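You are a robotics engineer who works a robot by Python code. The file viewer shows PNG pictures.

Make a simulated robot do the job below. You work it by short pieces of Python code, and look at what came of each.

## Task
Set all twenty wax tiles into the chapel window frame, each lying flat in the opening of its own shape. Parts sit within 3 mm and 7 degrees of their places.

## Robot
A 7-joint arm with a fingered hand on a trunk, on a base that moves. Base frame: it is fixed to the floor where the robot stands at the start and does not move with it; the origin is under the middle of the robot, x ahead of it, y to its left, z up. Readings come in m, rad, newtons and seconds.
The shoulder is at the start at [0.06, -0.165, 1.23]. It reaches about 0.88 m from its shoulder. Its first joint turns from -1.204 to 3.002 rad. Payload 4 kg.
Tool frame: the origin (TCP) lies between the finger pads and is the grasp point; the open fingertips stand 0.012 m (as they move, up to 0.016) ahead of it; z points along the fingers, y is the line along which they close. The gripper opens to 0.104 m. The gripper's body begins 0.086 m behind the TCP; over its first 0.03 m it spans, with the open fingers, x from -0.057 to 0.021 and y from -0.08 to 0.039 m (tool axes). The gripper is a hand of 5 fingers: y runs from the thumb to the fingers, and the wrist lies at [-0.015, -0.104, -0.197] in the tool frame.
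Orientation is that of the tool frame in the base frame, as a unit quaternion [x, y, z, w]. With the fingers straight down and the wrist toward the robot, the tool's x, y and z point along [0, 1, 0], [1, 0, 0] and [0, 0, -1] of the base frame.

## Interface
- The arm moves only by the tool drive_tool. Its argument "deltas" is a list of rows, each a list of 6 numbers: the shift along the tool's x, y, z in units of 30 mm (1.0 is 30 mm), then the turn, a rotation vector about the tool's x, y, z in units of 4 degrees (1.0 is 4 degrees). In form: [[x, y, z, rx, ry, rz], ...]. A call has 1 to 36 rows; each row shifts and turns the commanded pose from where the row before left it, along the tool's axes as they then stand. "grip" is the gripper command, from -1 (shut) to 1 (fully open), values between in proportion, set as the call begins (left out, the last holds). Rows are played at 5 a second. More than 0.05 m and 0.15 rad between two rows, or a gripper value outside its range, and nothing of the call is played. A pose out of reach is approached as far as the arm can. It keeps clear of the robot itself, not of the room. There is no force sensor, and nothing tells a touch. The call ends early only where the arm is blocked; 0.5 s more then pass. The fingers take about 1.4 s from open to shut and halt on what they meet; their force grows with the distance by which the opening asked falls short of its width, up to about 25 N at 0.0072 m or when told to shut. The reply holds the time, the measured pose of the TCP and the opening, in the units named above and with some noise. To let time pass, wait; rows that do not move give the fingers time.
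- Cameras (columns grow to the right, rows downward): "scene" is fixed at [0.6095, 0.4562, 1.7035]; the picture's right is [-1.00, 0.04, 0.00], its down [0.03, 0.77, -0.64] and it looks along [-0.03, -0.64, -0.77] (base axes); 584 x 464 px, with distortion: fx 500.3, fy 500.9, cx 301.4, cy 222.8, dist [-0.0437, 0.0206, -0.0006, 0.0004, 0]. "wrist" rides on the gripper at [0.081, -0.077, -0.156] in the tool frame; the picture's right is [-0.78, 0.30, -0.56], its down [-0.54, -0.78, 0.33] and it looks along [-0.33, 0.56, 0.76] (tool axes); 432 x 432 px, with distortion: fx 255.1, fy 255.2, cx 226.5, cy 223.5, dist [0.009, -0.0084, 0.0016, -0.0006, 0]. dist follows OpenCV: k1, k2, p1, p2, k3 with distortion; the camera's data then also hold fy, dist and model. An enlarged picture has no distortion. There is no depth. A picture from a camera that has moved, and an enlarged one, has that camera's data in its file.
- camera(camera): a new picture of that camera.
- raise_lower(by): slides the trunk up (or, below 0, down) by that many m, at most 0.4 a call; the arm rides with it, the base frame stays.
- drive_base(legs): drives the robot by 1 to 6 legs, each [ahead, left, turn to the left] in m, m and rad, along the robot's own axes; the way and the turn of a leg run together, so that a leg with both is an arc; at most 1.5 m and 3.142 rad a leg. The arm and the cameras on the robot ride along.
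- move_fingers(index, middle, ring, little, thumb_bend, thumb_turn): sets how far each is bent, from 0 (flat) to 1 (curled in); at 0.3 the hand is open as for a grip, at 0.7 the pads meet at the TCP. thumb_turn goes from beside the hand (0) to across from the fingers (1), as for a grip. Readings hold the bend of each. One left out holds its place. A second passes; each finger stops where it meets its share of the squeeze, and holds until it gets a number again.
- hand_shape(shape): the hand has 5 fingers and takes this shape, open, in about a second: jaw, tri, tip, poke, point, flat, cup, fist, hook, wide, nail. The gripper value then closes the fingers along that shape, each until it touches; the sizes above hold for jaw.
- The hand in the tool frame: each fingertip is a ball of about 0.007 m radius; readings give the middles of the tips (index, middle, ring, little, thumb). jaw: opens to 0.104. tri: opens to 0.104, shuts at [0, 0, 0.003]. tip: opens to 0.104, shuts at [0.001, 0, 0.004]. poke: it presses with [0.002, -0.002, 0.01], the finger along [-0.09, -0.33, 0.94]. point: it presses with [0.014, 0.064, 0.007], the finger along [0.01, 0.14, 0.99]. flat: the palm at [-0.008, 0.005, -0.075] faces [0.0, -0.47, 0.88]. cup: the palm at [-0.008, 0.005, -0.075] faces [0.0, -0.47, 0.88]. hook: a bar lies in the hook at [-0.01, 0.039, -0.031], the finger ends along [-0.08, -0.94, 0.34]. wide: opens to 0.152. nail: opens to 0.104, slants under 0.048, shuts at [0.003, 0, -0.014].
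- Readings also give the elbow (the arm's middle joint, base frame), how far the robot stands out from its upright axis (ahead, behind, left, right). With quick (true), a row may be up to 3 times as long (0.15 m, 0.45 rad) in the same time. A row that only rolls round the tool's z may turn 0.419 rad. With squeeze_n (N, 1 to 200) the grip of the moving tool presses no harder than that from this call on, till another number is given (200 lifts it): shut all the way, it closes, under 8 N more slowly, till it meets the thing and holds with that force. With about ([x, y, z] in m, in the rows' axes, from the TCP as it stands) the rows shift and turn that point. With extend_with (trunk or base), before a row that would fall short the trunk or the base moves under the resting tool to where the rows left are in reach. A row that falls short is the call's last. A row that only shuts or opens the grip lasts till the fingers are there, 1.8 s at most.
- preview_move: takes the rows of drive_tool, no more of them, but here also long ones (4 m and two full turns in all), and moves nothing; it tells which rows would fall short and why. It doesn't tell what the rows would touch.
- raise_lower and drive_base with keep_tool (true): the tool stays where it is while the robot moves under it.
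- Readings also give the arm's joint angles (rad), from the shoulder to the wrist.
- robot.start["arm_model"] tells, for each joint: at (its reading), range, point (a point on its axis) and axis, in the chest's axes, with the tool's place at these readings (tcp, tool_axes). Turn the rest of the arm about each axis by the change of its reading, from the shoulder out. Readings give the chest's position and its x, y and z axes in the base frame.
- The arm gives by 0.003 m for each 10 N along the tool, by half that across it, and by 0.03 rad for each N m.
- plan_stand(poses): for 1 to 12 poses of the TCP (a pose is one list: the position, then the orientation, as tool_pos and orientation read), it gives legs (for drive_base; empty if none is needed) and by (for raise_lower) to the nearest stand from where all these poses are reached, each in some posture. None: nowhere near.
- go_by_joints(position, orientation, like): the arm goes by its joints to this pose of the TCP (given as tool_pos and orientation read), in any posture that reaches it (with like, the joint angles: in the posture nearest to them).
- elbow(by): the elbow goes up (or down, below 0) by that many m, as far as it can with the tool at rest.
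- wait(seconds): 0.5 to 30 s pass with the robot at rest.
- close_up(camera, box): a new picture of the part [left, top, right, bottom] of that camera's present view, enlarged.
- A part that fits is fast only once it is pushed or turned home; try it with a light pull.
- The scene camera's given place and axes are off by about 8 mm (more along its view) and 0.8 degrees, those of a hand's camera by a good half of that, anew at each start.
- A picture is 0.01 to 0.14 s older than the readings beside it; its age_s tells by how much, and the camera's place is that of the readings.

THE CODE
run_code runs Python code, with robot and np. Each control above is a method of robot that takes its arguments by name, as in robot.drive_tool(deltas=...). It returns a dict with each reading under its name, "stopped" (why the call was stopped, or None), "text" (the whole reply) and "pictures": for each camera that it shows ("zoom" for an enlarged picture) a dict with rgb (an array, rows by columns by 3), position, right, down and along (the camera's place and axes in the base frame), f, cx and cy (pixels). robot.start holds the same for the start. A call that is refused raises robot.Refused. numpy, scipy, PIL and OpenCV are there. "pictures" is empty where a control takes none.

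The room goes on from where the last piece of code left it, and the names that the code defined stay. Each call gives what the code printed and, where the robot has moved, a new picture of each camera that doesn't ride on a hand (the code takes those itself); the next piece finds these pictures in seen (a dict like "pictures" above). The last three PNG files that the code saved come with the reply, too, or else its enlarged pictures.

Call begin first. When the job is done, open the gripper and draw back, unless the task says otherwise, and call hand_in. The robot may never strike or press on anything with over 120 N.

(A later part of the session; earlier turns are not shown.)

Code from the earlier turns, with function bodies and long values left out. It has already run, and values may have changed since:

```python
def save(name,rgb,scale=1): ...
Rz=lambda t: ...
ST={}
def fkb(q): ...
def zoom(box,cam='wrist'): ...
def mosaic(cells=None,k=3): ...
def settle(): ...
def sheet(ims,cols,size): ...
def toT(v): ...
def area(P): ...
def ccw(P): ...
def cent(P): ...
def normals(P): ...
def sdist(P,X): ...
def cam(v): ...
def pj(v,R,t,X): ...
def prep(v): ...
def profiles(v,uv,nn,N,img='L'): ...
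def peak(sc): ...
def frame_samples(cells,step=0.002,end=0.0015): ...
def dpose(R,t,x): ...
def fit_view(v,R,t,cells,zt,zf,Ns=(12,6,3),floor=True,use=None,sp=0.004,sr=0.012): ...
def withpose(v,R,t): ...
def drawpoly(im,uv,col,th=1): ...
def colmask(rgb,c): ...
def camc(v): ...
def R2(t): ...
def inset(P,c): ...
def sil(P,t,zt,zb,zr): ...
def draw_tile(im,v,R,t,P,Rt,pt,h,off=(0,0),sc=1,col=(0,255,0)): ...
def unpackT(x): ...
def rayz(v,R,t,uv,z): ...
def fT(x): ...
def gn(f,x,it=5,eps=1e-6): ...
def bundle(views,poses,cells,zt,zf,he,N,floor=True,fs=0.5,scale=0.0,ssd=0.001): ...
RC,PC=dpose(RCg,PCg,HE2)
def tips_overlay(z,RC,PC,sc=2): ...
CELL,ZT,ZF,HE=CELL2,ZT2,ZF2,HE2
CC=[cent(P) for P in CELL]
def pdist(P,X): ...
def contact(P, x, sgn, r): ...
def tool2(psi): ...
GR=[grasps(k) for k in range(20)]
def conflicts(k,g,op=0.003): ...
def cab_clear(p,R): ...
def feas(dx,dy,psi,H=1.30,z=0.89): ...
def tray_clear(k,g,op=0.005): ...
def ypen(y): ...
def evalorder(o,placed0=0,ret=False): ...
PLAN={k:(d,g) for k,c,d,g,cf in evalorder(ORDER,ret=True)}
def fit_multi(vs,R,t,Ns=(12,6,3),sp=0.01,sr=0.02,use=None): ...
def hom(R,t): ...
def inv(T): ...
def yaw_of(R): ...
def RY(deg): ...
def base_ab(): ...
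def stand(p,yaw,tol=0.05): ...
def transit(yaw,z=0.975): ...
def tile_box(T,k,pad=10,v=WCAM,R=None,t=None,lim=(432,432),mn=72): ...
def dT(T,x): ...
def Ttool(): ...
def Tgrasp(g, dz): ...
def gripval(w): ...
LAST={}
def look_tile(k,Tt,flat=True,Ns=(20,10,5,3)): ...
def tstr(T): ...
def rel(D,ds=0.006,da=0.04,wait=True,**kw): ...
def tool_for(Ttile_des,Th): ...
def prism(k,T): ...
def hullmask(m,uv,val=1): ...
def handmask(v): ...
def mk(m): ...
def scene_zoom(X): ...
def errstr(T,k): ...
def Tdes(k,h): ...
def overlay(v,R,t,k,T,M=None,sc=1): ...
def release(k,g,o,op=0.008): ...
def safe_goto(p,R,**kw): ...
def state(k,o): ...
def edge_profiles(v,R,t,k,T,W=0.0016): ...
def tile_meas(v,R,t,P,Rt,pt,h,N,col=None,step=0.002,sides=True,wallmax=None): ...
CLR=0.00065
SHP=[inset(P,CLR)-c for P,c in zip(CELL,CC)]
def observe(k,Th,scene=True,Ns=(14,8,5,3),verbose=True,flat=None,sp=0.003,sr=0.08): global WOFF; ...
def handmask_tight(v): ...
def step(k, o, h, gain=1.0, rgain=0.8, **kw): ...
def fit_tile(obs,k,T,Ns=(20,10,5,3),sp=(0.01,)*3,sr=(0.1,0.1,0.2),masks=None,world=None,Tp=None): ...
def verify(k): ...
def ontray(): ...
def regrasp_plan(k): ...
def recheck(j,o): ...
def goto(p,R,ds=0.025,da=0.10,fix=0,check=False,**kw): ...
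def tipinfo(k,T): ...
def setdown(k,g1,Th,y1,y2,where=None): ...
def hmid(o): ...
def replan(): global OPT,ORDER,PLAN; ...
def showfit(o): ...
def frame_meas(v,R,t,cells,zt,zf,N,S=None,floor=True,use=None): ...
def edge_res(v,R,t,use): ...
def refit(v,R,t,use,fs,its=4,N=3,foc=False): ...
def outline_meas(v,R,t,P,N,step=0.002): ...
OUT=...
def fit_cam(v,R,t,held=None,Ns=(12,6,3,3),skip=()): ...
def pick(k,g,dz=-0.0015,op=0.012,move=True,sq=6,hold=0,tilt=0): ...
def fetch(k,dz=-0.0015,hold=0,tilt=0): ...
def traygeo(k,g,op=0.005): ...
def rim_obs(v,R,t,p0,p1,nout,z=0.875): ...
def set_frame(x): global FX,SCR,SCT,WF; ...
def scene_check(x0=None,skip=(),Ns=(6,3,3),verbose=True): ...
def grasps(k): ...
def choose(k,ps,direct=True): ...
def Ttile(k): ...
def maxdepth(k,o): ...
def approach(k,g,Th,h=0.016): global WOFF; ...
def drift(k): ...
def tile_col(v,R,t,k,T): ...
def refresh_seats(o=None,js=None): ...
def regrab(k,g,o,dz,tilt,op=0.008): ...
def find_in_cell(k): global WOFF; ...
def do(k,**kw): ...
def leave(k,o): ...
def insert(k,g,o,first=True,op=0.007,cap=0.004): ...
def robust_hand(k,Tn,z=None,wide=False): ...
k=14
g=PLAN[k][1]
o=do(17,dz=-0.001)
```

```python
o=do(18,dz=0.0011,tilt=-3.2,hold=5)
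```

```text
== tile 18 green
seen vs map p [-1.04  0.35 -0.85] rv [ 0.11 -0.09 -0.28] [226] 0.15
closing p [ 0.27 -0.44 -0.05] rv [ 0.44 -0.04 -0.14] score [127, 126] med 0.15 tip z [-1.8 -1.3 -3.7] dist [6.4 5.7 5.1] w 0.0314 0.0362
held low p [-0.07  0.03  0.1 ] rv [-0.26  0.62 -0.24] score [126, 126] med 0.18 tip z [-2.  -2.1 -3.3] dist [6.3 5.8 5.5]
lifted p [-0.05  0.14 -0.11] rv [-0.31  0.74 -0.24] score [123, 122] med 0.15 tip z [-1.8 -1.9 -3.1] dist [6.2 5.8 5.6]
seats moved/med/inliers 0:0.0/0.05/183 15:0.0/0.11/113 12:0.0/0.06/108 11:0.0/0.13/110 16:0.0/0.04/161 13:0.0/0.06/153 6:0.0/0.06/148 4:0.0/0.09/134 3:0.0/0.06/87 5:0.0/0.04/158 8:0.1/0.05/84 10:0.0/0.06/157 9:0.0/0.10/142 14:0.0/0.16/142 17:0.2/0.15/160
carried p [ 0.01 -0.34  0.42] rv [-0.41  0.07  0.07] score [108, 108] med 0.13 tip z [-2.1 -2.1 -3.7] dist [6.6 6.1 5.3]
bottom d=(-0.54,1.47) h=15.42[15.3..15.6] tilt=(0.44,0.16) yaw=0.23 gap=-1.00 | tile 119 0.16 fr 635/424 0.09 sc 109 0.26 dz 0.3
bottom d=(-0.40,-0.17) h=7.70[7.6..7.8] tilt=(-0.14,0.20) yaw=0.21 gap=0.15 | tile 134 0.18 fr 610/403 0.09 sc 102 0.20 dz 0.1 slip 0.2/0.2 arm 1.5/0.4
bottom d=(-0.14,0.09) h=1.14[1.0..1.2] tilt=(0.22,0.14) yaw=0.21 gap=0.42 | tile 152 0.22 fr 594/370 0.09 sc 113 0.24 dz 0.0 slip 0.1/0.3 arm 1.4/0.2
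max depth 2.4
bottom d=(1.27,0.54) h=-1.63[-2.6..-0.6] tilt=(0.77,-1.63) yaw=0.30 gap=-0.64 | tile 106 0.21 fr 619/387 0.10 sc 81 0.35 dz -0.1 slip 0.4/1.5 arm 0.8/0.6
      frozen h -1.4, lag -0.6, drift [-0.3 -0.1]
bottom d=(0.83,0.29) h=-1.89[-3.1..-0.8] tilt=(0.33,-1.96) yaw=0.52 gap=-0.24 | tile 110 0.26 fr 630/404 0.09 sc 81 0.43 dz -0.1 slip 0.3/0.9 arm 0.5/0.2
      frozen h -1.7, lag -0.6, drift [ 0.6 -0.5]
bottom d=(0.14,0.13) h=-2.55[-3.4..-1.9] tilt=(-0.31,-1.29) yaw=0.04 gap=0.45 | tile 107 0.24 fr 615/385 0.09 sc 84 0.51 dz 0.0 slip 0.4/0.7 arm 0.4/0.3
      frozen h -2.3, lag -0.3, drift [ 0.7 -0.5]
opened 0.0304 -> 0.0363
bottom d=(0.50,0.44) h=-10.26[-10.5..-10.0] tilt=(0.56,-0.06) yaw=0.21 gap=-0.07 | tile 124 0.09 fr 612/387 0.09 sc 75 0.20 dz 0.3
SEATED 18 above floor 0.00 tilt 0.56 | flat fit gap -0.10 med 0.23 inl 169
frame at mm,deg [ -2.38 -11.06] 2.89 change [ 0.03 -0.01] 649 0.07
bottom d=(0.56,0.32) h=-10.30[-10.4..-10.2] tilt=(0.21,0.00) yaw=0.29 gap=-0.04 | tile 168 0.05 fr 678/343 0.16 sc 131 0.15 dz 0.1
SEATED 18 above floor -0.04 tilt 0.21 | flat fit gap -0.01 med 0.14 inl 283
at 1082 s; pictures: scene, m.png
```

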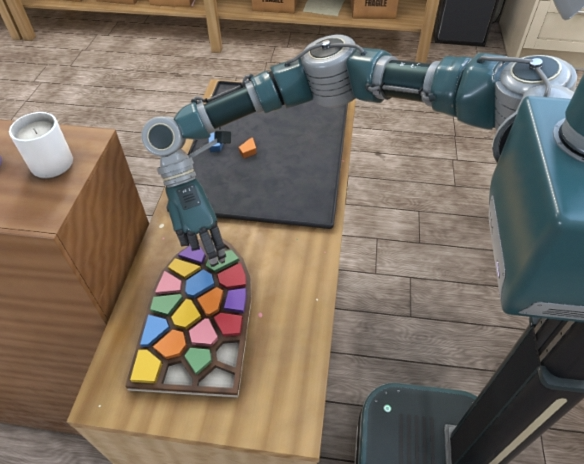

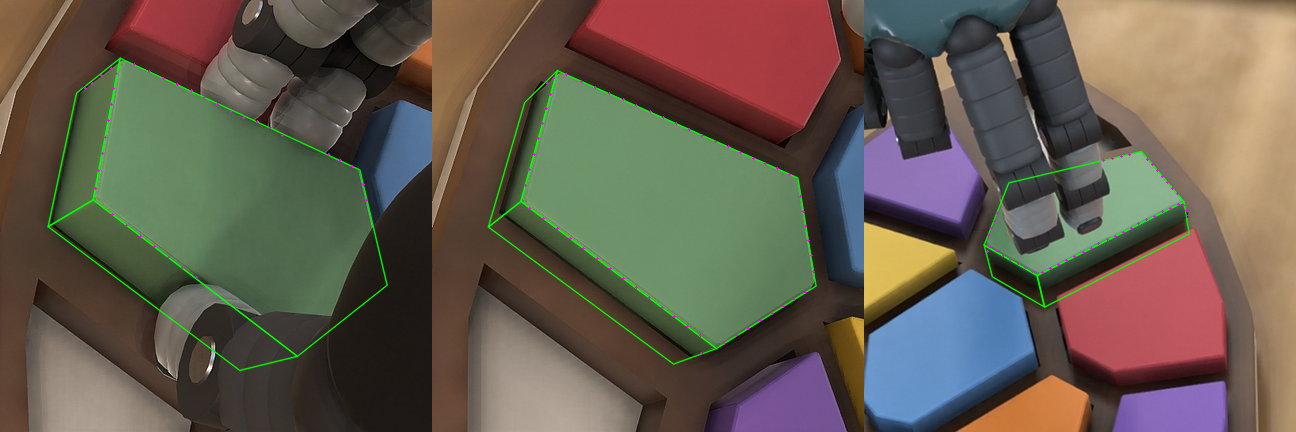

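```python
o=do(19,dz=0.0011,tilt=-3.3,hold=5)
```

```text
== tile 19 orange
seen vs map p [ 0.41 -1.3  -2.61] rv [-0.01  0.02  0.1 ] [161] 0.09
Traceback (most recent call last):
  File "code92", line 1, in <module>
    o=do(19,dz=0.0011,tilt=-3.3,hold=5)
  File "code84", line 6, in do
    g,Th=fetch(k,**kw);LAST['g']=g
         ~~~~~^^^^^^^^
  File "code71", line 37, in fetch
    return g,pick(k,g,dz=dz,hold=hold or (3 if g['cost']>19 else 0),tilt=tilt)
             ~~~~^^^^^^^^^^^^^^^^^^^^^^^^^^^^^^^^^^^^^^^^^^^^^^^^^^^^^^^^^^^^^
  File "code71", line 19, in pick
    assert info['med']<0.4 and info['inl']>80 and np.linalg.norm((inv(Tp)@Tt)[:3,3])<0.004
           ^^^^^^^^^^^^^^^^^^^^^^^^^^^^^^^^^^^^^^^^^^^^^^^^^^^^^^^^^^^^^^^^^^^^^^^^^^^^^^^
AssertionError
at 1092 s; pictures: scene, 2650_zoom.png, 2652_zoom.png
```

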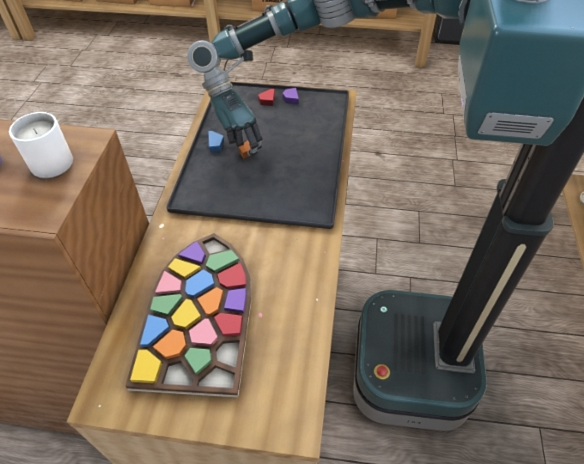

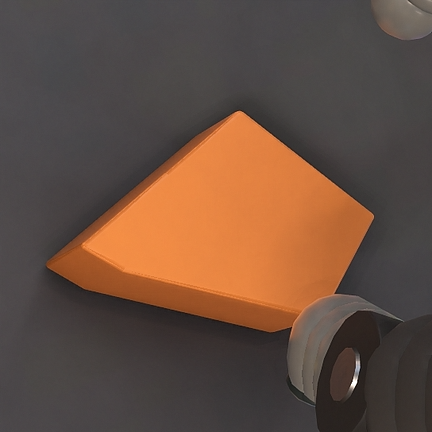

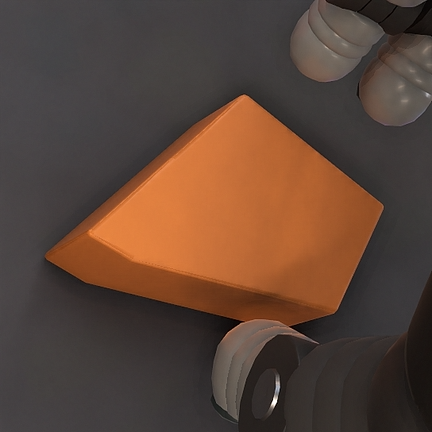

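```python
k=19;g=PLAN[k][1];Tn=inv(Ttool())@Ttile(k);z=zoom(tile_box(Tn,k,14))
for dx,dy in ((0,0),(0.002,0),(-0.002,0),(0,0.002),(0,-0.002)):
    T,i=fit_tile([(z,RC,PC)],k,hom(np.eye(3),[dx,dy,0])@Tn,(14,8,5,3),sp=(0.004,0.004,0.002),sr=(0.006,0.006,0.05),masks=[mk(handmask(z))]);print(tstr(inv(Tn)@T),i['n'],i['inl'],round(i['med'],2))
print(ST['joint angles'],tipinfo(k,T));save('m.png',np.hstack([LAST['ims'][0],LAST['im'],overlay(z,RC,PC,k,T,i['M'][0])]))
```

```text
p [-0.91 -0.79 -0.6 ] rv [-0.06 -0.09 -0.09] [225] 225 0.1
p [-0.91 -0.79 -0.59] rv [-0.06 -0.1  -0.09] [225] 225 0.1
p [ 2.42 -2.13 -4.31] rv [-0.29  0.08  1.03] [183] 100 0.9
p [ 8.44  0.56 -5.87] rv [-0.11 -0.14 -0.1 ] [125] 111 0.1
p [-0.91 -0.79 -0.59] rv [-0.06 -0.1  -0.09] [225] 225 0.1
[1.215, 0.487, -1.567, 0.864, 2.065, -1.567, -2.086] (array([0.0081, 0.0078, 0.0058]), array([0.0153, 0.017 , 0.0122]))
at 1092 s; pictures: m.png
```

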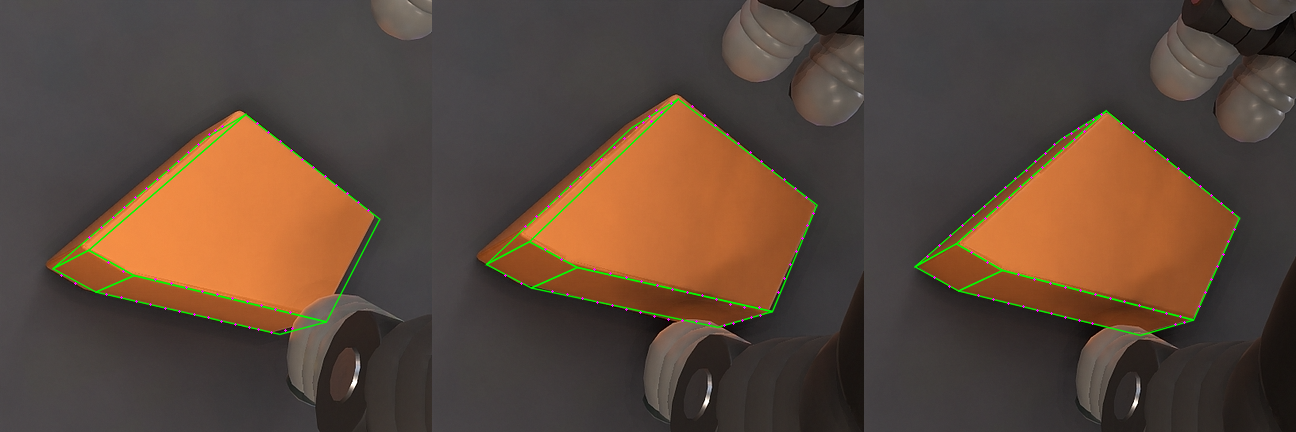

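```python
def look_tile(k,Tt,flat=True,Ns=(14,8,5,3)):
    z=zoom(tile_box(Tt,k,14));res=[];hm=[mk(handmask_tight(z))]
    for dx,dy in ((0,0),(0.0015,0),(-0.0015,0),(0,0.0015),(0,-0.0015)):
        T,i=fit_tile([(z,RC,PC)],k,hom(np.eye(3),[dx,dy,0])@Tt,Ns,sp=(0.004,0.004,0.002),sr=(0.005,0.005,0.1) if flat else (0.1,0.1,0.2),masks=hm);res.append((np.exp(-(i['r']/0.8)**2).sum(),T,i))
    _,T,info=max(res,key=lambda r:r[0]);LAST['im']=overlay(z,RC,PC,k,T,info['M'][0]);LAST['z']=z;return T,info
rel(hom(np.eye(3),[0,0,-0.03]),ds=0.008)
Th=pick(19,g,dz=0.0011,tilt=-3.3,hold=5,move=False)
refresh_seats();o=approach(k,g,Th);print('md',maxdepth(k,o));o=insert(k,g,o)
```

```text
seen vs map p [ 0.27 -1.08  0.33] rv [-0.06  0.03 -0.11] [225] 0.1
closing p [-0.32 -0.03 -0.78] rv [ 0.   -0.26  0.53] score [170, 170] med 0.10 tip z [-0.9 -0.3 -2.2] dist [6.9 6.9 4.4] w 0.0251 0.0321
held low p [-0.22 -0.27  0.08] rv [0.26 0.39 1.04] score [171, 171] med 0.09 tip z [-0.1 -0.2 -1.7] dist [5.9 7.1 5.6]
lifted p [-0.37 -0.22  0.16] rv [-1.36 -1.56  0.89] score [168, 168] med 0.09 tip z [-0.3 -1.2 -1.8] dist [6.  6.9 5.6]
seats moved/med/inliers 0:0.0/0.05/183 15:0.0/0.09/122 12:0.1/0.05/107 11:0.0/0.14/109 16:0.1/0.05/161 13:0.1/0.07/152 6:0.0/0.06/147 4:0.0/0.10/134 3:0.0/0.06/86 5:0.0/0.04/159 8:0.0/0.04/85 10:0.0/0.07/155 9:0.0/0.10/143 14:0.1/0.15/140 17:0.1/0.16/157 18:0.3/0.15/166
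carried p [0.01 0.47 0.08] rv [1.57 1.61 0.09] score [154, 154] med 0.07 tip z [-1.7 -1.2 -2. ] dist [6.7 6.8 4.7]
bottom d=(-1.05,0.34) h=15.35[15.3..15.4] tilt=(-0.15,0.12) yaw=0.03 gap=-0.06 | tile 193 0.09 fr 1312/141 0.20 sc 185 0.17 dz 0.5
md 0.0017560982187643237
bottom d=(-0.26,-0.74) h=6.39[6.2..6.6] tilt=(-0.12,-0.35) yaw=-0.04 gap=-0.09 | tile 197 0.11 fr 1236/91 0.17 sc 183 0.17 dz 0.3 slip 0.2/0.1 arm 0.8/0.4
bottom d=(-0.51,-0.38) h=1.64[1.4..1.8] tilt=(-0.36,-0.28) yaw=0.12 gap=-0.04 | tile 198 0.17 fr 1215/64 0.16 sc 184 0.19 dz 0.2 slip 0.3/0.3 arm 0.8/0.1
bottom d=(-0.93,-0.81) h=2.75[2.6..2.9] tilt=(-0.18,0.32) yaw=0.11 gap=-0.62 | tile 198 0.14 fr 1193/70 0.15 sc 188 0.17 dz 0.2 slip 0.0/0.1 arm 0.9/0.4
bottom d=(0.73,0.94) h=2.05[2.0..2.1] tilt=(0.03,-0.06) yaw=0.10 gap=-0.47 | tile 196 0.15 fr 1229/87 0.18 sc 187 0.26 dz 0.6 slip 0.5/0.2 arm 2.0/0.3
bottom d=(-0.73,-1.02) h=3.04[3.0..3.1] tilt=(-0.13,-0.03) yaw=0.10 gap=-0.64 | tile 198 0.13 fr 1173/72 0.16 sc 185 0.19 dz 0.1 slip 0.4/0.1 arm 2.1/0.0
bottom d=(-0.30,-0.30) h=2.01[1.9..2.1] tilt=(-0.20,-0.21) yaw=0.13 gap=0.17 | tile 198 0.16 fr 1166/71 0.17 sc 184 0.19 dz 0.2 slip 0.1/0.2 arm 0.4/0.1
max depth 2.6
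bottom d=(-0.25,0.52) h=-1.57[-1.8..-1.3] tilt=(-0.26,-0.36) yaw=-0.22 gap=-0.02 | tile 135 0.15 fr 1160/61 0.17 sc 137 0.38 dz 0.2 slip 0.1/0.3 arm 0.8/0.3
      frozen h -1.6, lag -0.4, drift [-0.6 -0.2]
bottom d=(0.71,-0.46) h=-2.42[-2.6..-2.3] tilt=(-0.06,0.33) yaw=-0.05 gap=-0.08 | tile 136 0.13 fr 1112/56 0.16 sc 137 0.25 dz -0.0 slip 0.2/0.2 arm 1.2/0.4
      frozen h -2.3, lag -0.6, drift [-1. -1.]
opened 0.0274 -> 0.033
bottom d=(-0.14,-0.19) h=-10.67[-10.8..-10.5] tilt=(0.44,-0.24) yaw=0.88 gap=0.02 | tile 132 0.08 fr 1140/72 0.17 sc 138 0.13 dz -0.4
SEATED 19 above floor -0.41 tilt 0.50 | flat fit gap -0.06 med 0.27 inl 224
frame at mm,deg [ -2.38 -11.05] 2.89 change [0.   0.01] 678 0.07
bottom d=(-0.12,-0.25) h=-10.72[-10.9..-10.5] tilt=(0.52,-0.32) yaw=0.87 gap=0.01 | tile 110 0.04 fr 1507/219 0.18 sc 146 0.08 dz -0.6
SEATED 19 above floor -0.46 tilt 0.61 | flat fit gap -0.09 med 0.28 inl 290
at 1137 s; pictures: scene, m.png
```

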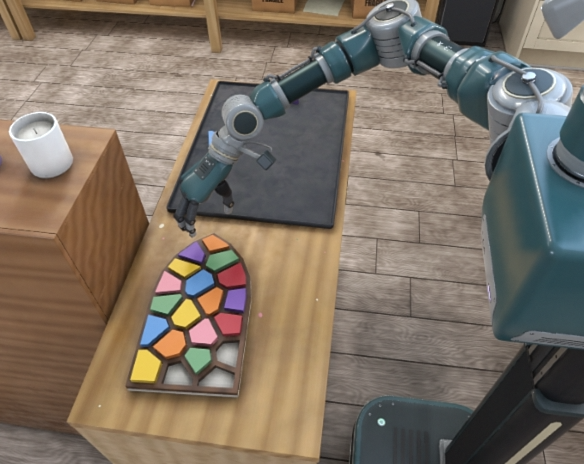

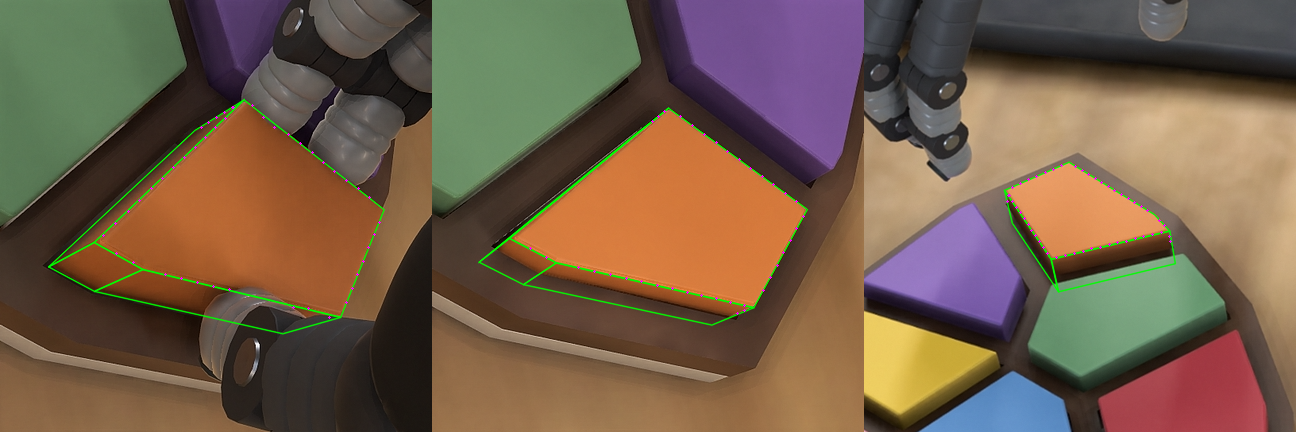

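```python
o=do(1,dz=0.0010,tilt=-2.5,hold=5)
```

```text
== tile 1 red
seen vs map p [-1.46  0.21 -1.68] rv [-0.02  0.06 -0.24] [222] 0.05
closing p [-0.55  0.12  0.38] rv [-0.    0.62 -0.72] score [156, 155] med 0.13 tip z [-1.9 -2.3 -3.6] dist [6.  6.4 3.9] w 0.0469 0.0527
held low p [-0.39 -0.05 -0.06] rv [ 0.75 -0.24 -0.3 ] score [155, 155] med 0.14 tip z [-1.8 -1.5 -3.6] dist [6.3 6.3 3.6]
lifted p [-0.39 -0.08 -0.09] rv [ 0.78 -0.16 -0.35] score [158, 158] med 0.14 tip z [-1.8 -1.4 -3.6] dist [6.3 6.3 3.6]
seats moved/med/inliers 0:0.0/0.05/183 15:0.0/0.07/126 12:0.0/0.05/109 11:0.0/0.13/110 16:0.0/0.05/161 13:0.0/0.06/155 6:0.0/0.07/148 4:0.0/0.10/134 3:0.0/0.07/87 5:0.0/0.04/159 8:0.0/0.05/85 10:0.0/0.07/155 9:0.0/0.10/141 14:0.0/0.16/141 17:0.3/0.17/160 18:0.0/0.17/169 19:0.2/0.06/143
carried p [-0.28 -0.14 -0.39] rv [-1.75 -1.25  0.44] score [151, 151] med 0.12 tip z [-1.5 -0.7 -2. ] dist [7.  5.8 3.3]
bottom d=(-1.32,-1.23) h=17.44[17.3..17.6] tilt=(-0.32,0.19) yaw=0.25 gap=-1.23 | tile 179 0.12 fr 492/235 0.13 sc 129 0.17 dz 0.4
bottom d=(0.28,0.60) h=6.37[6.3..6.4] tilt=(0.14,0.04) yaw=0.07 gap=-0.01 | tile 179 0.10 fr 321/155 0.16 sc 136 0.19 dz 0.3 slip 0.2/0.4 arm 0.9/0.4
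bottom d=(-0.40,0.12) h=2.91[2.8..3.0] tilt=(0.12,-0.08) yaw=0.09 gap=0.21 | tile 178 0.12 fr 306/153 0.14 sc 133 0.16 dz 0.3 slip 0.0/0.1 arm 0.8/0.1
max depth 1.8
bottom d=(-0.33,0.05) h=-2.29[-3.0..-1.5] tilt=(1.35,0.55) yaw=0.44 gap=0.19 | tile 129 0.15 fr 275/141 0.12 sc 89 0.24 dz 0.4 slip 0.2/1.5 arm 0.7/0.0
      frozen h -2.4, lag 0.6, drift [-0.2  0.3]
opened 0.0462 -> 0.0515
bottom d=(-1.23,1.10) h=-8.98[-9.5..-8.4] tilt=(0.01,1.17) yaw=-0.29 gap=-0.68 | tile 135 0.13 fr 270/141 0.13 sc 98 0.17 dz 1.0
SEATED 1 above floor 1.28 tilt 1.17 | flat fit gap 0.05 med 0.34 inl 218
frame at mm,deg [ -2.41 -11.02] 2.9 change [-0.03  0.03] 410 0.14
bottom d=(-0.48,0.12) h=-10.52[-10.6..-10.4] tilt=(-0.10,-0.12) yaw=0.00 gap=0.15 | tile 154 0.09 fr 554/164 0.12 sc 161 0.12 dz -0.3
SEATED 1 above floor -0.26 tilt 0.16 | flat fit gap 0.03 med 0.12 inl 307
at 1187 s; pictures: scene, m.png
```

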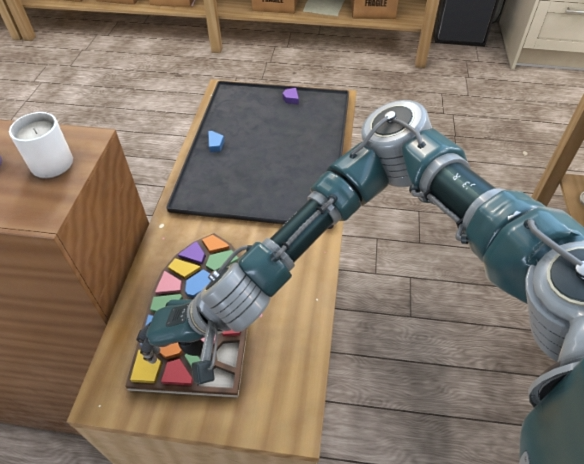

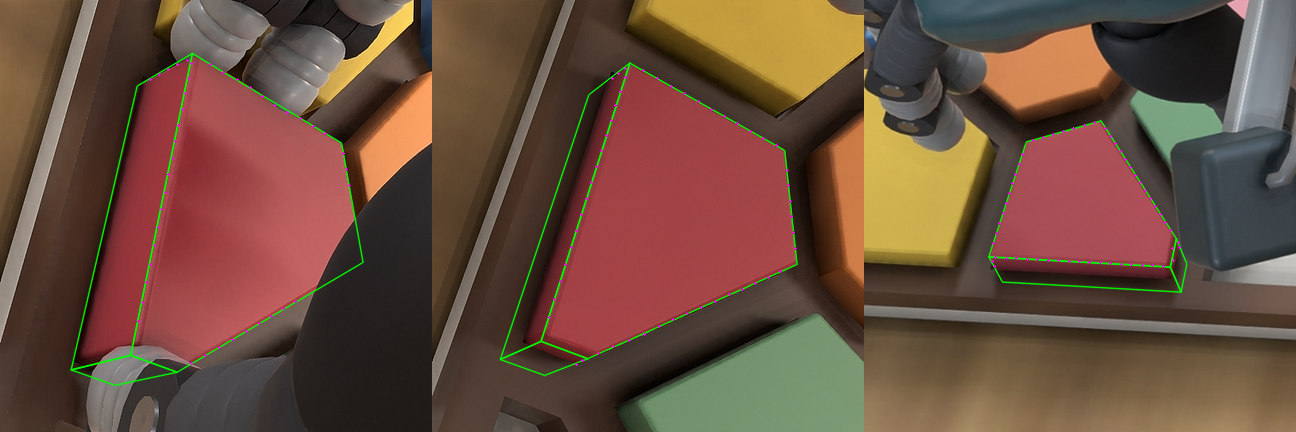

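```python
o=do(2,dz=-0.001)
```

```text
== tile 2 blue
seen vs map p [-0.18 -1.58  0.08] rv [ 0.23 -0.22 -0.1 ] [215] 0.17
Traceback (most recent call last):
  File "code96", line 1, in <module>
    o=do(2,dz=-0.001)
  File "code84", line 6, in do
    g,Th=fetch(k,**kw);LAST['g']=g
         ~~~~~^^^^^^^^
  File "code71", line 37, in fetch
    return g,pick(k,g,dz=dz,hold=hold or (3 if g['cost']>19 else 0),tilt=tilt)
             ~~~~^^^^^^^^^^^^^^^^^^^^^^^^^^^^^^^^^^^^^^^^^^^^^^^^^^^^^^^^^^^^^
  File "code71", line 19, in pick
    assert info['med']<0.4 and info['inl']>80 and np.linalg.norm((inv(Tp)@Tt)[:3,3])<0.004
           ^^^^^^^^^^^^^^^^^^^^^^^^^^^^^^^^^^^^^^^^^^^^^^^^^^^^^^^^^^^^^^^^^^^^^^^^^^^^^^^
AssertionError
at 1200 s; pictures: scene, 2894_zoom.png, 2896_zoom.png, 2898_zoom.png
```

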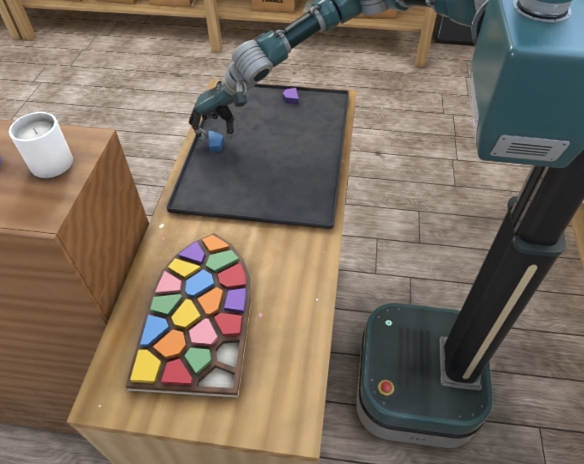

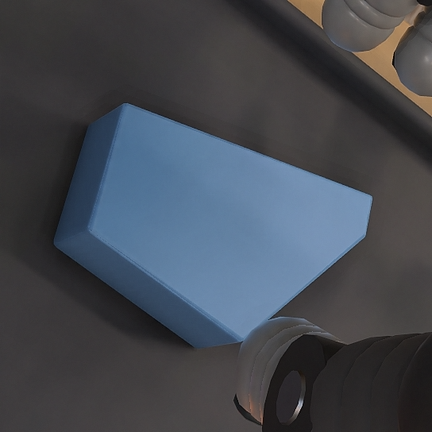

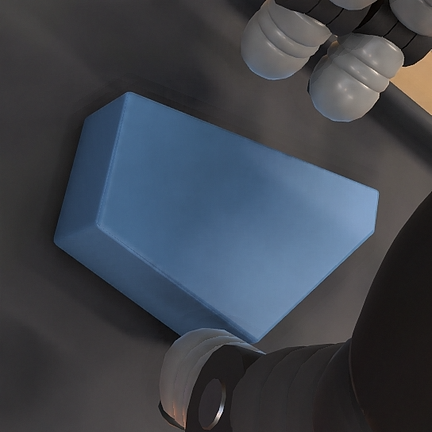

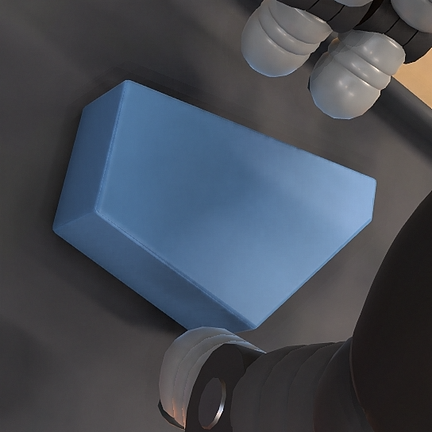

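```python
k=2;g=PLAN[k][1];im0=LAST['im'];Tn=inv(Ttool())@Ttile(k);T,i=look_tile(k,Tn);M=i['M'][0]
print(tstr(inv(Tn)@T),i['n'],i['inl'],round(i['med'],2),i['x'][6:]*1000,[(int(kk),int(e),int(((M[:,0]==kk)&(M[:,1]==e)).sum()),round(float(np.median(i['r'][(M[:,0]==kk)&(M[:,1]==e)])),2)) for kk,e in np.unique(M[:,:2],axis=0)])
print(tipinfo(k,T),ST['joint angles']);save('m.png',np.hstack([im0,LAST['im']]),1.5)
```

```text
p [-0.5  -0.7   0.61] rv [ 0.24 -0.21 -0.22] [230] 165 0.48 [-0.0234 -0.0258] [(0, 2, 34, -0.14), (0, 3, 6, -0.43), (0, 4, 57, 0.2), (1, 0, 23, -2.12), (1, 1, 34, 0.77), (2, 0, 23, -1.37), (2, 1, 32, 0.77), (3, 0, 16, -0.27), (3, 2, 5, 0.82)]
(array([0.01  , 0.0103, 0.0104]), array([0.0154, 0.0124, 0.0146])) [1.189, 0.81, -1.599, 1.426, 0.836, -0.716, 0.841]
at 1200 s; pictures: m.png
```

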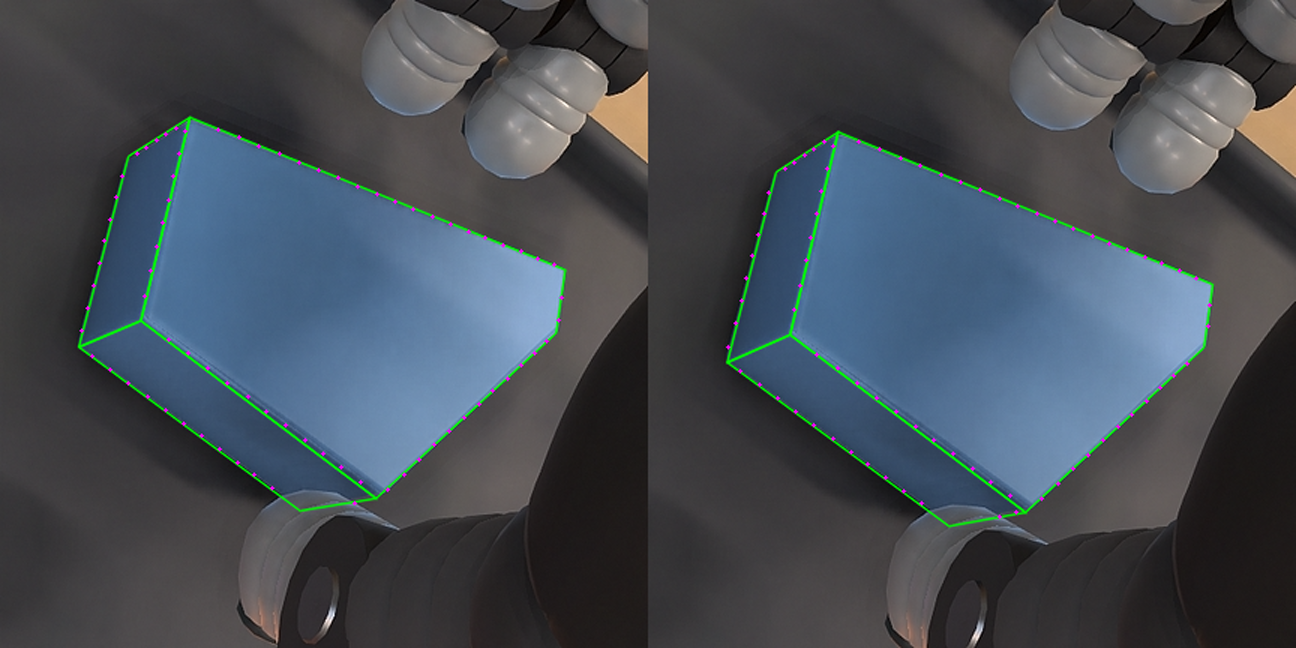

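```python
def edge_line(cells_edges):
    Pn=np.vstack([CELL[c][[e,(e+1)%len(CELL[c])]] for c,e in cells_edges]);m=Pn.mean(0);d=np.linalg.svd(Pn-m)[2][0];n=np.array([-d[1],d[0]]);print('line fit',np.round((Pn-m)@n*1000,2));return n,n@m
def along(c,n0):
    n,L=normals(CELL[c]);return (c,int(np.argmax(n@n0)))
n2,L2=normals(CELL[2]);print(np.round(L2*1000,1),np.round(np.degrees(np.arctan2(n2[:,1],n2[:,0])),1))
nb,db=edge_line([along(c,n2[0]) for c in (7,8,12)]);nl,dl=edge_line([along(c,n2[4]) for c in (0,1)])
print('cell 2 off the border',(CELL[2][[0,1]]@nb-db)*1000,(CELL[2][[4,0]]@nl-dl)*1000)
P=CELL[2].copy();P[0]=np.linalg.solve(np.array([nb,n2[4]]),[db,n2[4]@P[4]]);P[1]=np.linalg.solve(np.array([nb,n2[1]]),[db,n2[1]@P[2]]);print((P-CELL[2])*1000)
CELL2_old=CELL[2].copy();CELL[2]=P;SHP[2]=inset(P,CLR)-CC[2];FS=frame_samples(CELL,0.0015)
T,i=look_tile(k,Tn);M=i['M'][0]
print(tstr(inv(Tn)@T),i['n'],i['inl'],round(i['med'],2),[(int(kk),int(e),round(float(np.median(i['r'][(M[:,0]==kk)&(M[:,1]==e)])),2)) for kk,e in np.unique(M[:,:2],axis=0)])
save('m.png',LAST['im'])
```

```text
[27.3 37.9 38.  10.3 61.6] [ 171.9 -116.8  -49.4  -11.2   81.3]
line fit [-0.03  0.46 -0.36 -0.11 -0.08  0.12]
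line fit [ 0.   -0.01  0.01  0.  ]
cell 2 off the border [-0.4742 -0.0369] [0.006  0.0413]
[[ 0.4688 -0.0714]
 [ 0.0346 -0.0175]
 [ 0.      0.    ]
 [ 0.      0.    ]
 [ 0.      0.    ]]
p [-1.36 -1.05  1.62] rv [ 0.06 -0.16 -0.2 ] [226] 156 0.58 [(0, 2, -0.09), (0, 3, -0.72), (0, 4, 0.17), (1, 0, -1.82), (1, 1, 0.84), (2, 0, -0.51), (2, 1, 2.51), (3, 0, -0.52), (3, 2, 1.29)]
at 1200 s; pictures: m.png
```

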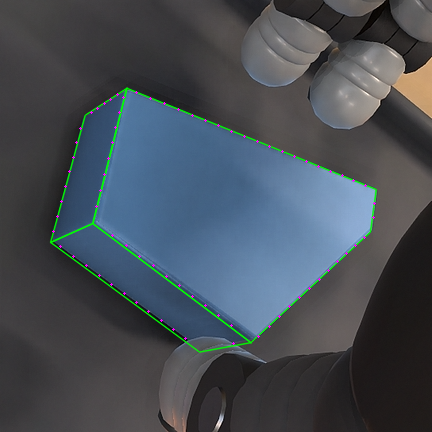

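```python
CELL[2]=CELL2_old.copy();no,Lo=normals(OUT)
for c,P in enumerate(CELL):
    n,L=normals(P)
    for e in range(len(P)):
        j=int(np.argmax(no@n[e]));d=(OUT[j]-P[[e,(e+1)%len(P)]])@no[j]
        if no[j]@n[e]>0.995 and d.max()<0.011 and L[e]>0.012: print(c,e,'side',j,np.round(d*1000,2))
```

```text
0 3 side 7 [8.51 8.5 ]
0 4 side 8 [8.52 8.49]
1 4 side 8 [8.51 8.48]
2 0 side 9 [9.05 9.32]
2 4 side 8 [8.49 8.5 ]
5 3 side 7 [8.56 8.53]
7 0 side 9 [9.27 9.44]
8 0 side 9 [8.57 8.6 ]
10 3 side 7 [8.59 8.59]
12 0 side 9 [8.57 8.55]
12 1 side 10 [8.56 8.59]
13 2 side 6 [8.57 8.54]
15 1 side 10 [8.56 8.54]
15 2 side 0 [8.52 8.57]
16 2 side 5 [8.51 8.5 ]
17 2 side 4 [8.67 8.52]
18 1 side 1 [8.63 8.61]
19 2 side 2 [8.66 8.57]
19 3 side 3 [8.51 8.51]
at 1200 s; pictures: none, as the robot has not moved
```

```python
for c in (2,7):
    P=CELL[c].copy();n,L=normals(P);db=no[9]@OUT[9]-0.00856
    P[0]=np.linalg.solve(np.array([no[9],n[-1]]),[db,n[-1]@P[-1]]);P[1]=np.linalg.solve(np.array([no[9],n[1]]),[db,n[1]@P[2]]);CELL[c]=P;SHP[c]=inset(P,CLR)-CC[c]
    n,L=normals(P)
    for e in range(len(P)):
        for j,Q in enumerate(CELL):
            n3,L3=normals(Q)
            for f in range(len(Q)):
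                d=(P[[e,(e+1)%len(P)]]-Q[f])@n3[f]
                if j!=c and n[e]@n3[f]<-0.995 and 0.007<d.min()<0.011 and np.linalg.norm(P[e]-Q[(f+1)%len(Q)])<0.025: print(c,e,'bar to',j,np.round(d*1000,2))
FS=frame_samples(CELL,0.0015)
T,i=look_tile(2,Tn);M=i['M'][0]
print(tstr(inv(Tn)@T),i['n'],i['inl'],round(i['med'],2),[(int(kk),int(e),round(float(np.median(i['r'][(M[:,0]==kk)&(M[:,1]==e)])),2)) for kk,e in np.unique(M[:,:2],axis=0)])
for k_,ps in ((2,81),(7,-6)): GR[k_]=grasps(k_);g=choose(k_,ps);print(k_,np.round(g['an']),g['w'],g['x0'],g['mg'],g['ff'],g['tf'],g['rim'])
save('m.png',LAST['im'])
```

```text
2 1 bar to 7 [9.03 8.95]
2 2 bar to 3 [9.05 9.04]
2 3 bar to 1 [8.18 7.79]
7 1 bar to 8 [9.01 8.99]
7 2 bar to 6 [9.   9.02]
7 3 bar to 3 [9.04 9.15]
7 4 bar to 2 [8.95 9.03]
p [ 0.18 -0.47 -0.15] rv [-0.02 -0.14 -0.1 ] [229] 227 0.11 [(0, 2, 0.03), (0, 3, -0.45), (0, 4, -0.02), (1, 0, -0.3), (1, 1, 0.11), (2, 0, -0.06), (2, 1, 0.04), (3, 0, 0.12), (3, 2, 0.41)]
2 [10. 10.  8.] 0.03633774611782783 -6.938893903907228e-18 0.010447628082781685 frozenset() frozenset({7}) True
7 [ 25. -25.  -7.] 0.03747222472882146 -0.001000000000000006 0.005620224612221743 frozenset({3, 6}) frozenset() True
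at 1200 s; pictures: m.png
```

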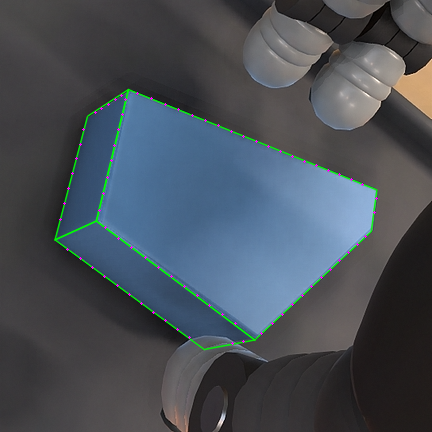

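```python
k=2;g=PLAN[2][1];rel(hom(np.eye(3),[0,0,-0.03]),ds=0.008)
Th=pick(2,g,dz=-0.001,move=False)
refresh_seats();o=approach(k,g,Th);print('md',maxdepth(k,o));o=insert(k,g,o)
```

```text
seen vs map p [-0.49  0.06 -0.41] rv [ 0.08 -0.16 -0.04] [231] 0.1
closing p [-0.63 -1.04 -0.24] rv [-0.45 -0.16 -0.32] score [150, 150] med 0.10 tip z [-4.2 -4.7 -3.9] dist [5.6 5.9 4.9] w 0.029 0.0363
lifted p [-0.75 -0.26 -0.03] rv [ 0.64 -0.46 -1.63] score [151, 151] med 0.13 tip z [-4.4 -5.  -3.1] dist [5.7 6.6 4.9]
seats moved/med/inliers 0:0.1/0.06/183 15:0.0/0.09/123 12:0.0/0.05/107 11:0.0/0.15/110 16:0.0/0.04/161 13:0.0/0.07/153 6:0.0/0.06/153 4:0.1/0.13/134 3:0.1/0.05/83 5:0.1/0.04/159 8:0.0/0.05/85 10:0.0/0.07/156 9:0.0/0.10/141 14:0.0/0.15/142 17:0.0/0.17/160 18:0.0/0.16/169 19:0.0/0.05/143 1:0.1/0.07/154
carried p [0.48 0.08 0.01] rv [-0.62  0.21  1.04] score [153, 153] med 0.15 tip z [-4.2 -4.5 -3.4] dist [5.7 5.8 5.2]
bottom d=(1.16,0.86) h=16.95[16.2..17.9] tilt=(1.57,1.00) yaw=0.16 gap=-0.47 | tile 171 0.12 fr 393/187 0.12 sc 125 0.21 dz 0.0
md 0.0046881005886499905
bottom d=(0.12,0.00) h=6.70[6.4..7.0] tilt=(0.75,0.20) yaw=0.15 gap=0.54 | tile 171 0.11 fr 357/154 0.10 sc 121 0.25 dz 0.2 slip 0.2/0.4 arm 0.3/0.3
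bottom d=(-0.11,-0.02) h=2.90[2.6..3.1] tilt=(0.11,0.48) yaw=-0.48 gap=0.45 | tile 171 0.11 fr 333/124 0.12 sc 121 0.17 dz 0.2 slip 0.3/0.3 arm 0.5/0.5
max depth 4.4
bottom d=(0.40,0.55) h=-2.89[-2.9..-2.8] tilt=(0.07,-0.06) yaw=-0.03 gap=0.04 | tile 125 0.16 fr 337/120 0.12 sc 80 0.21 dz 0.1 slip 0.1/0.1 arm 1.1/0.4
      frozen h -2.9, lag 0.9, drift [-0.9  0.4]
opened 0.0297 -> 0.0364
bottom d=(0.50,0.46) h=-10.19[-10.4..-10.0] tilt=(0.55,-0.11) yaw=-0.14 gap=0.05 | tile 137 0.12 fr 339/133 0.12 sc 56 0.11 dz 0.2
SEATED 2 above floor 0.06 tilt 0.56 | flat fit gap 0.16 med 0.12 inl 192
frame at mm,deg [ -2.38 -11.05] 2.9 change [ 0.03 -0.03] 253 0.08
bottom d=(0.43,0.50) h=-10.19[-10.2..-10.1] tilt=(0.08,0.07) yaw=-0.01 gap=0.08 | tile 167 0.05 fr 425/197 0.11 sc 96 0.06 dz 0.1
SEATED 2 above floor 0.07 tilt 0.11 | flat fit gap 0.09 med 0.07 inl 262
at 1233 s; pictures: scene, m.png
```

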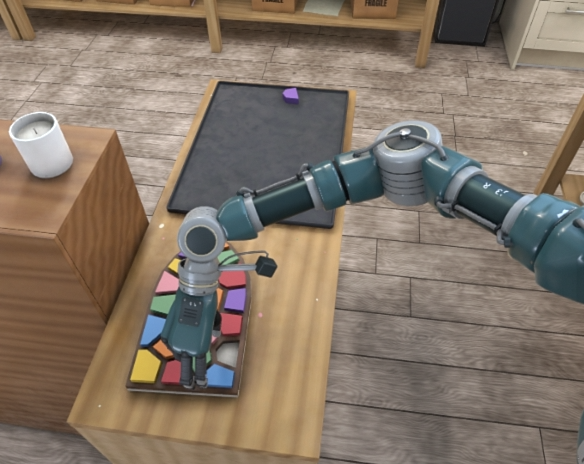

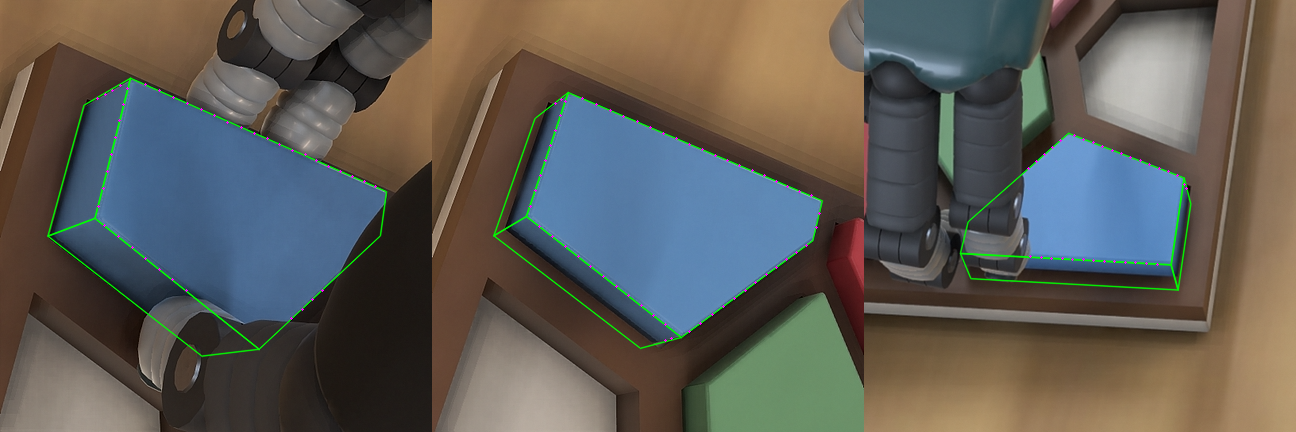

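```python
o=do(7,dz=0.0009,tilt=-3.1,hold=6)
```

```text
== tile 7 purple
seen vs map p [0.11 0.91 0.87] rv [-0.1   0.1   0.04] [215] 0.07
closing p [0.79 0.04 0.38] rv [-0.17 -0.02 -0.7 ] score [118, 118] med 0.14 tip z [-2.5 -2.  -3.6] dist [6.7 5.6 4.7] w 0.0332 0.0375
held low p [-0.02  0.07  0.08] rv [-0.    0.06  0.06] score [117, 117] med 0.14 tip z [-2.5 -2.1 -3.7] dist [6.7 5.6 4.6]
lifted p [-0.02  0.06  0.02] rv [-0.09 -0.11  0.05] score [119, 118] med 0.12 tip z [-2.5 -2.1 -3.6] dist [6.7 5.6 4.7]
seats moved/med/inliers 0:0.0/0.05/183 15:0.0/0.08/124 12:0.0/0.05/108 11:0.0/0.12/109 16:0.0/0.05/161 13:0.0/0.06/153 6:0.0/0.07/146 4:0.0/0.14/134 3:0.0/0.05/84 5:0.0/0.04/159 8:0.1/0.07/84 10:0.0/0.07/155 9:0.0/0.11/141 14:0.0/0.16/141 17:0.0/0.19/159 18:0.0/0.16/168 19:0.0/0.05/143 1:0.0/0.06/154 2:0.1/0.05/145
carried p [ 0.11 -0.07 -0.2 ] rv [ 0.07  0.37 -0.15] score [90, 90] med 0.29 tip z [-2.2 -1.7 -3.5] dist [6.6 5.5 4.7]
bottom d=(-0.53,-1.83) h=16.81[16.5..17.2] tilt=(-0.41,0.61) yaw=0.34 gap=-1.30 | tile 149 0.24 fr 448/52 0.11 sc 157 0.33 dz 0.3
bottom d=(-0.83,-0.78) h=5.67[5.6..5.7] tilt=(0.05,-0.18) yaw=-0.14 gap=-0.16 | tile 156 0.18 fr 409/11 0.13 sc 165 0.29 dz 0.1 slip 0.1/0.3 arm 1.2/0.3
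bottom d=(-0.55,-1.73) h=1.09[0.4..1.9] tilt=(-0.93,1.30) yaw=-0.07 gap=-1.10 | tile 153 0.49 fr 404/7 0.12 sc 161 1.01 dz 1.3 slip 2.4/1.8 arm 0.8/0.2
bottom d=(0.73,0.96) h=3.10[2.5..3.5] tilt=(0.43,-1.07) yaw=0.03 gap=-0.54 | tile 154 0.48 fr 392/6 0.12 sc 177 0.42 dz 0.4 slip 1.6/1.7 arm 1.2/0.1
bottom d=(0.48,1.13) h=3.31[2.8..3.7] tilt=(0.40,-0.94) yaw=0.03 gap=-0.58 | tile 156 0.32 fr 395/6 0.10 sc 163 0.44 dz -0.1 slip 0.8/0.7 arm 0.5/0.2
bottom d=(0.62,0.87) h=1.79[1.6..2.0] tilt=(0.38,0.26) yaw=-0.15 gap=-0.47 | tile 160 0.24 fr 396/6 0.12 sc 171 0.38 dz 0.0 slip 0.2/0.8 arm 0.9/0.3
bottom d=(0.03,0.12) h=2.64[2.5..2.8] tilt=(-0.02,0.32) yaw=-0.05 gap=0.51 | tile 160 0.29 fr 400/8 0.12 sc 175 0.36 dz 0.0 slip 0.1/0.1 arm 0.4/0.4
max depth 1.5
bottom d=(-0.08,-0.25) h=-1.18[-1.3..-1.1] tilt=(-0.09,0.16) yaw=0.27 gap=0.31 | tile 113 0.34 fr 398/6 0.12 sc 122 0.59 dz 0.0 slip 0.3/0.5 arm 0.5/0.3
      frozen h -1.3, lag -0.2, drift [-0.2 -0.1]
opened 0.0332 -> 0.0391
bottom d=(0.15,0.33) h=-10.39[-10.6..-10.2] tilt=(-0.41,0.04) yaw=0.05 gap=0.28 | tile 118 0.14 fr 401/7 0.12 sc 92 0.22 dz 0.0
SEATED 7 above floor -0.13 tilt 0.41 | flat fit gap 0.17 med 0.23 inl 192
frame at mm,deg [ -2.4  -10.91] 2.88 change [-0.02  0.14] 173 0.07
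bottom d=(0.22,0.34) h=-10.36[-10.5..-10.3] tilt=(0.05,-0.21) yaw=0.19 gap=0.21 | tile 121 0.08 fr 598/6 0.14 sc 107 0.25 dz 0.7
SEATED 7 above floor -0.10 tilt 0.21 | flat fit gap 0.22 med 0.26 inl 237
at 1288 s; pictures: scene, m.png
```

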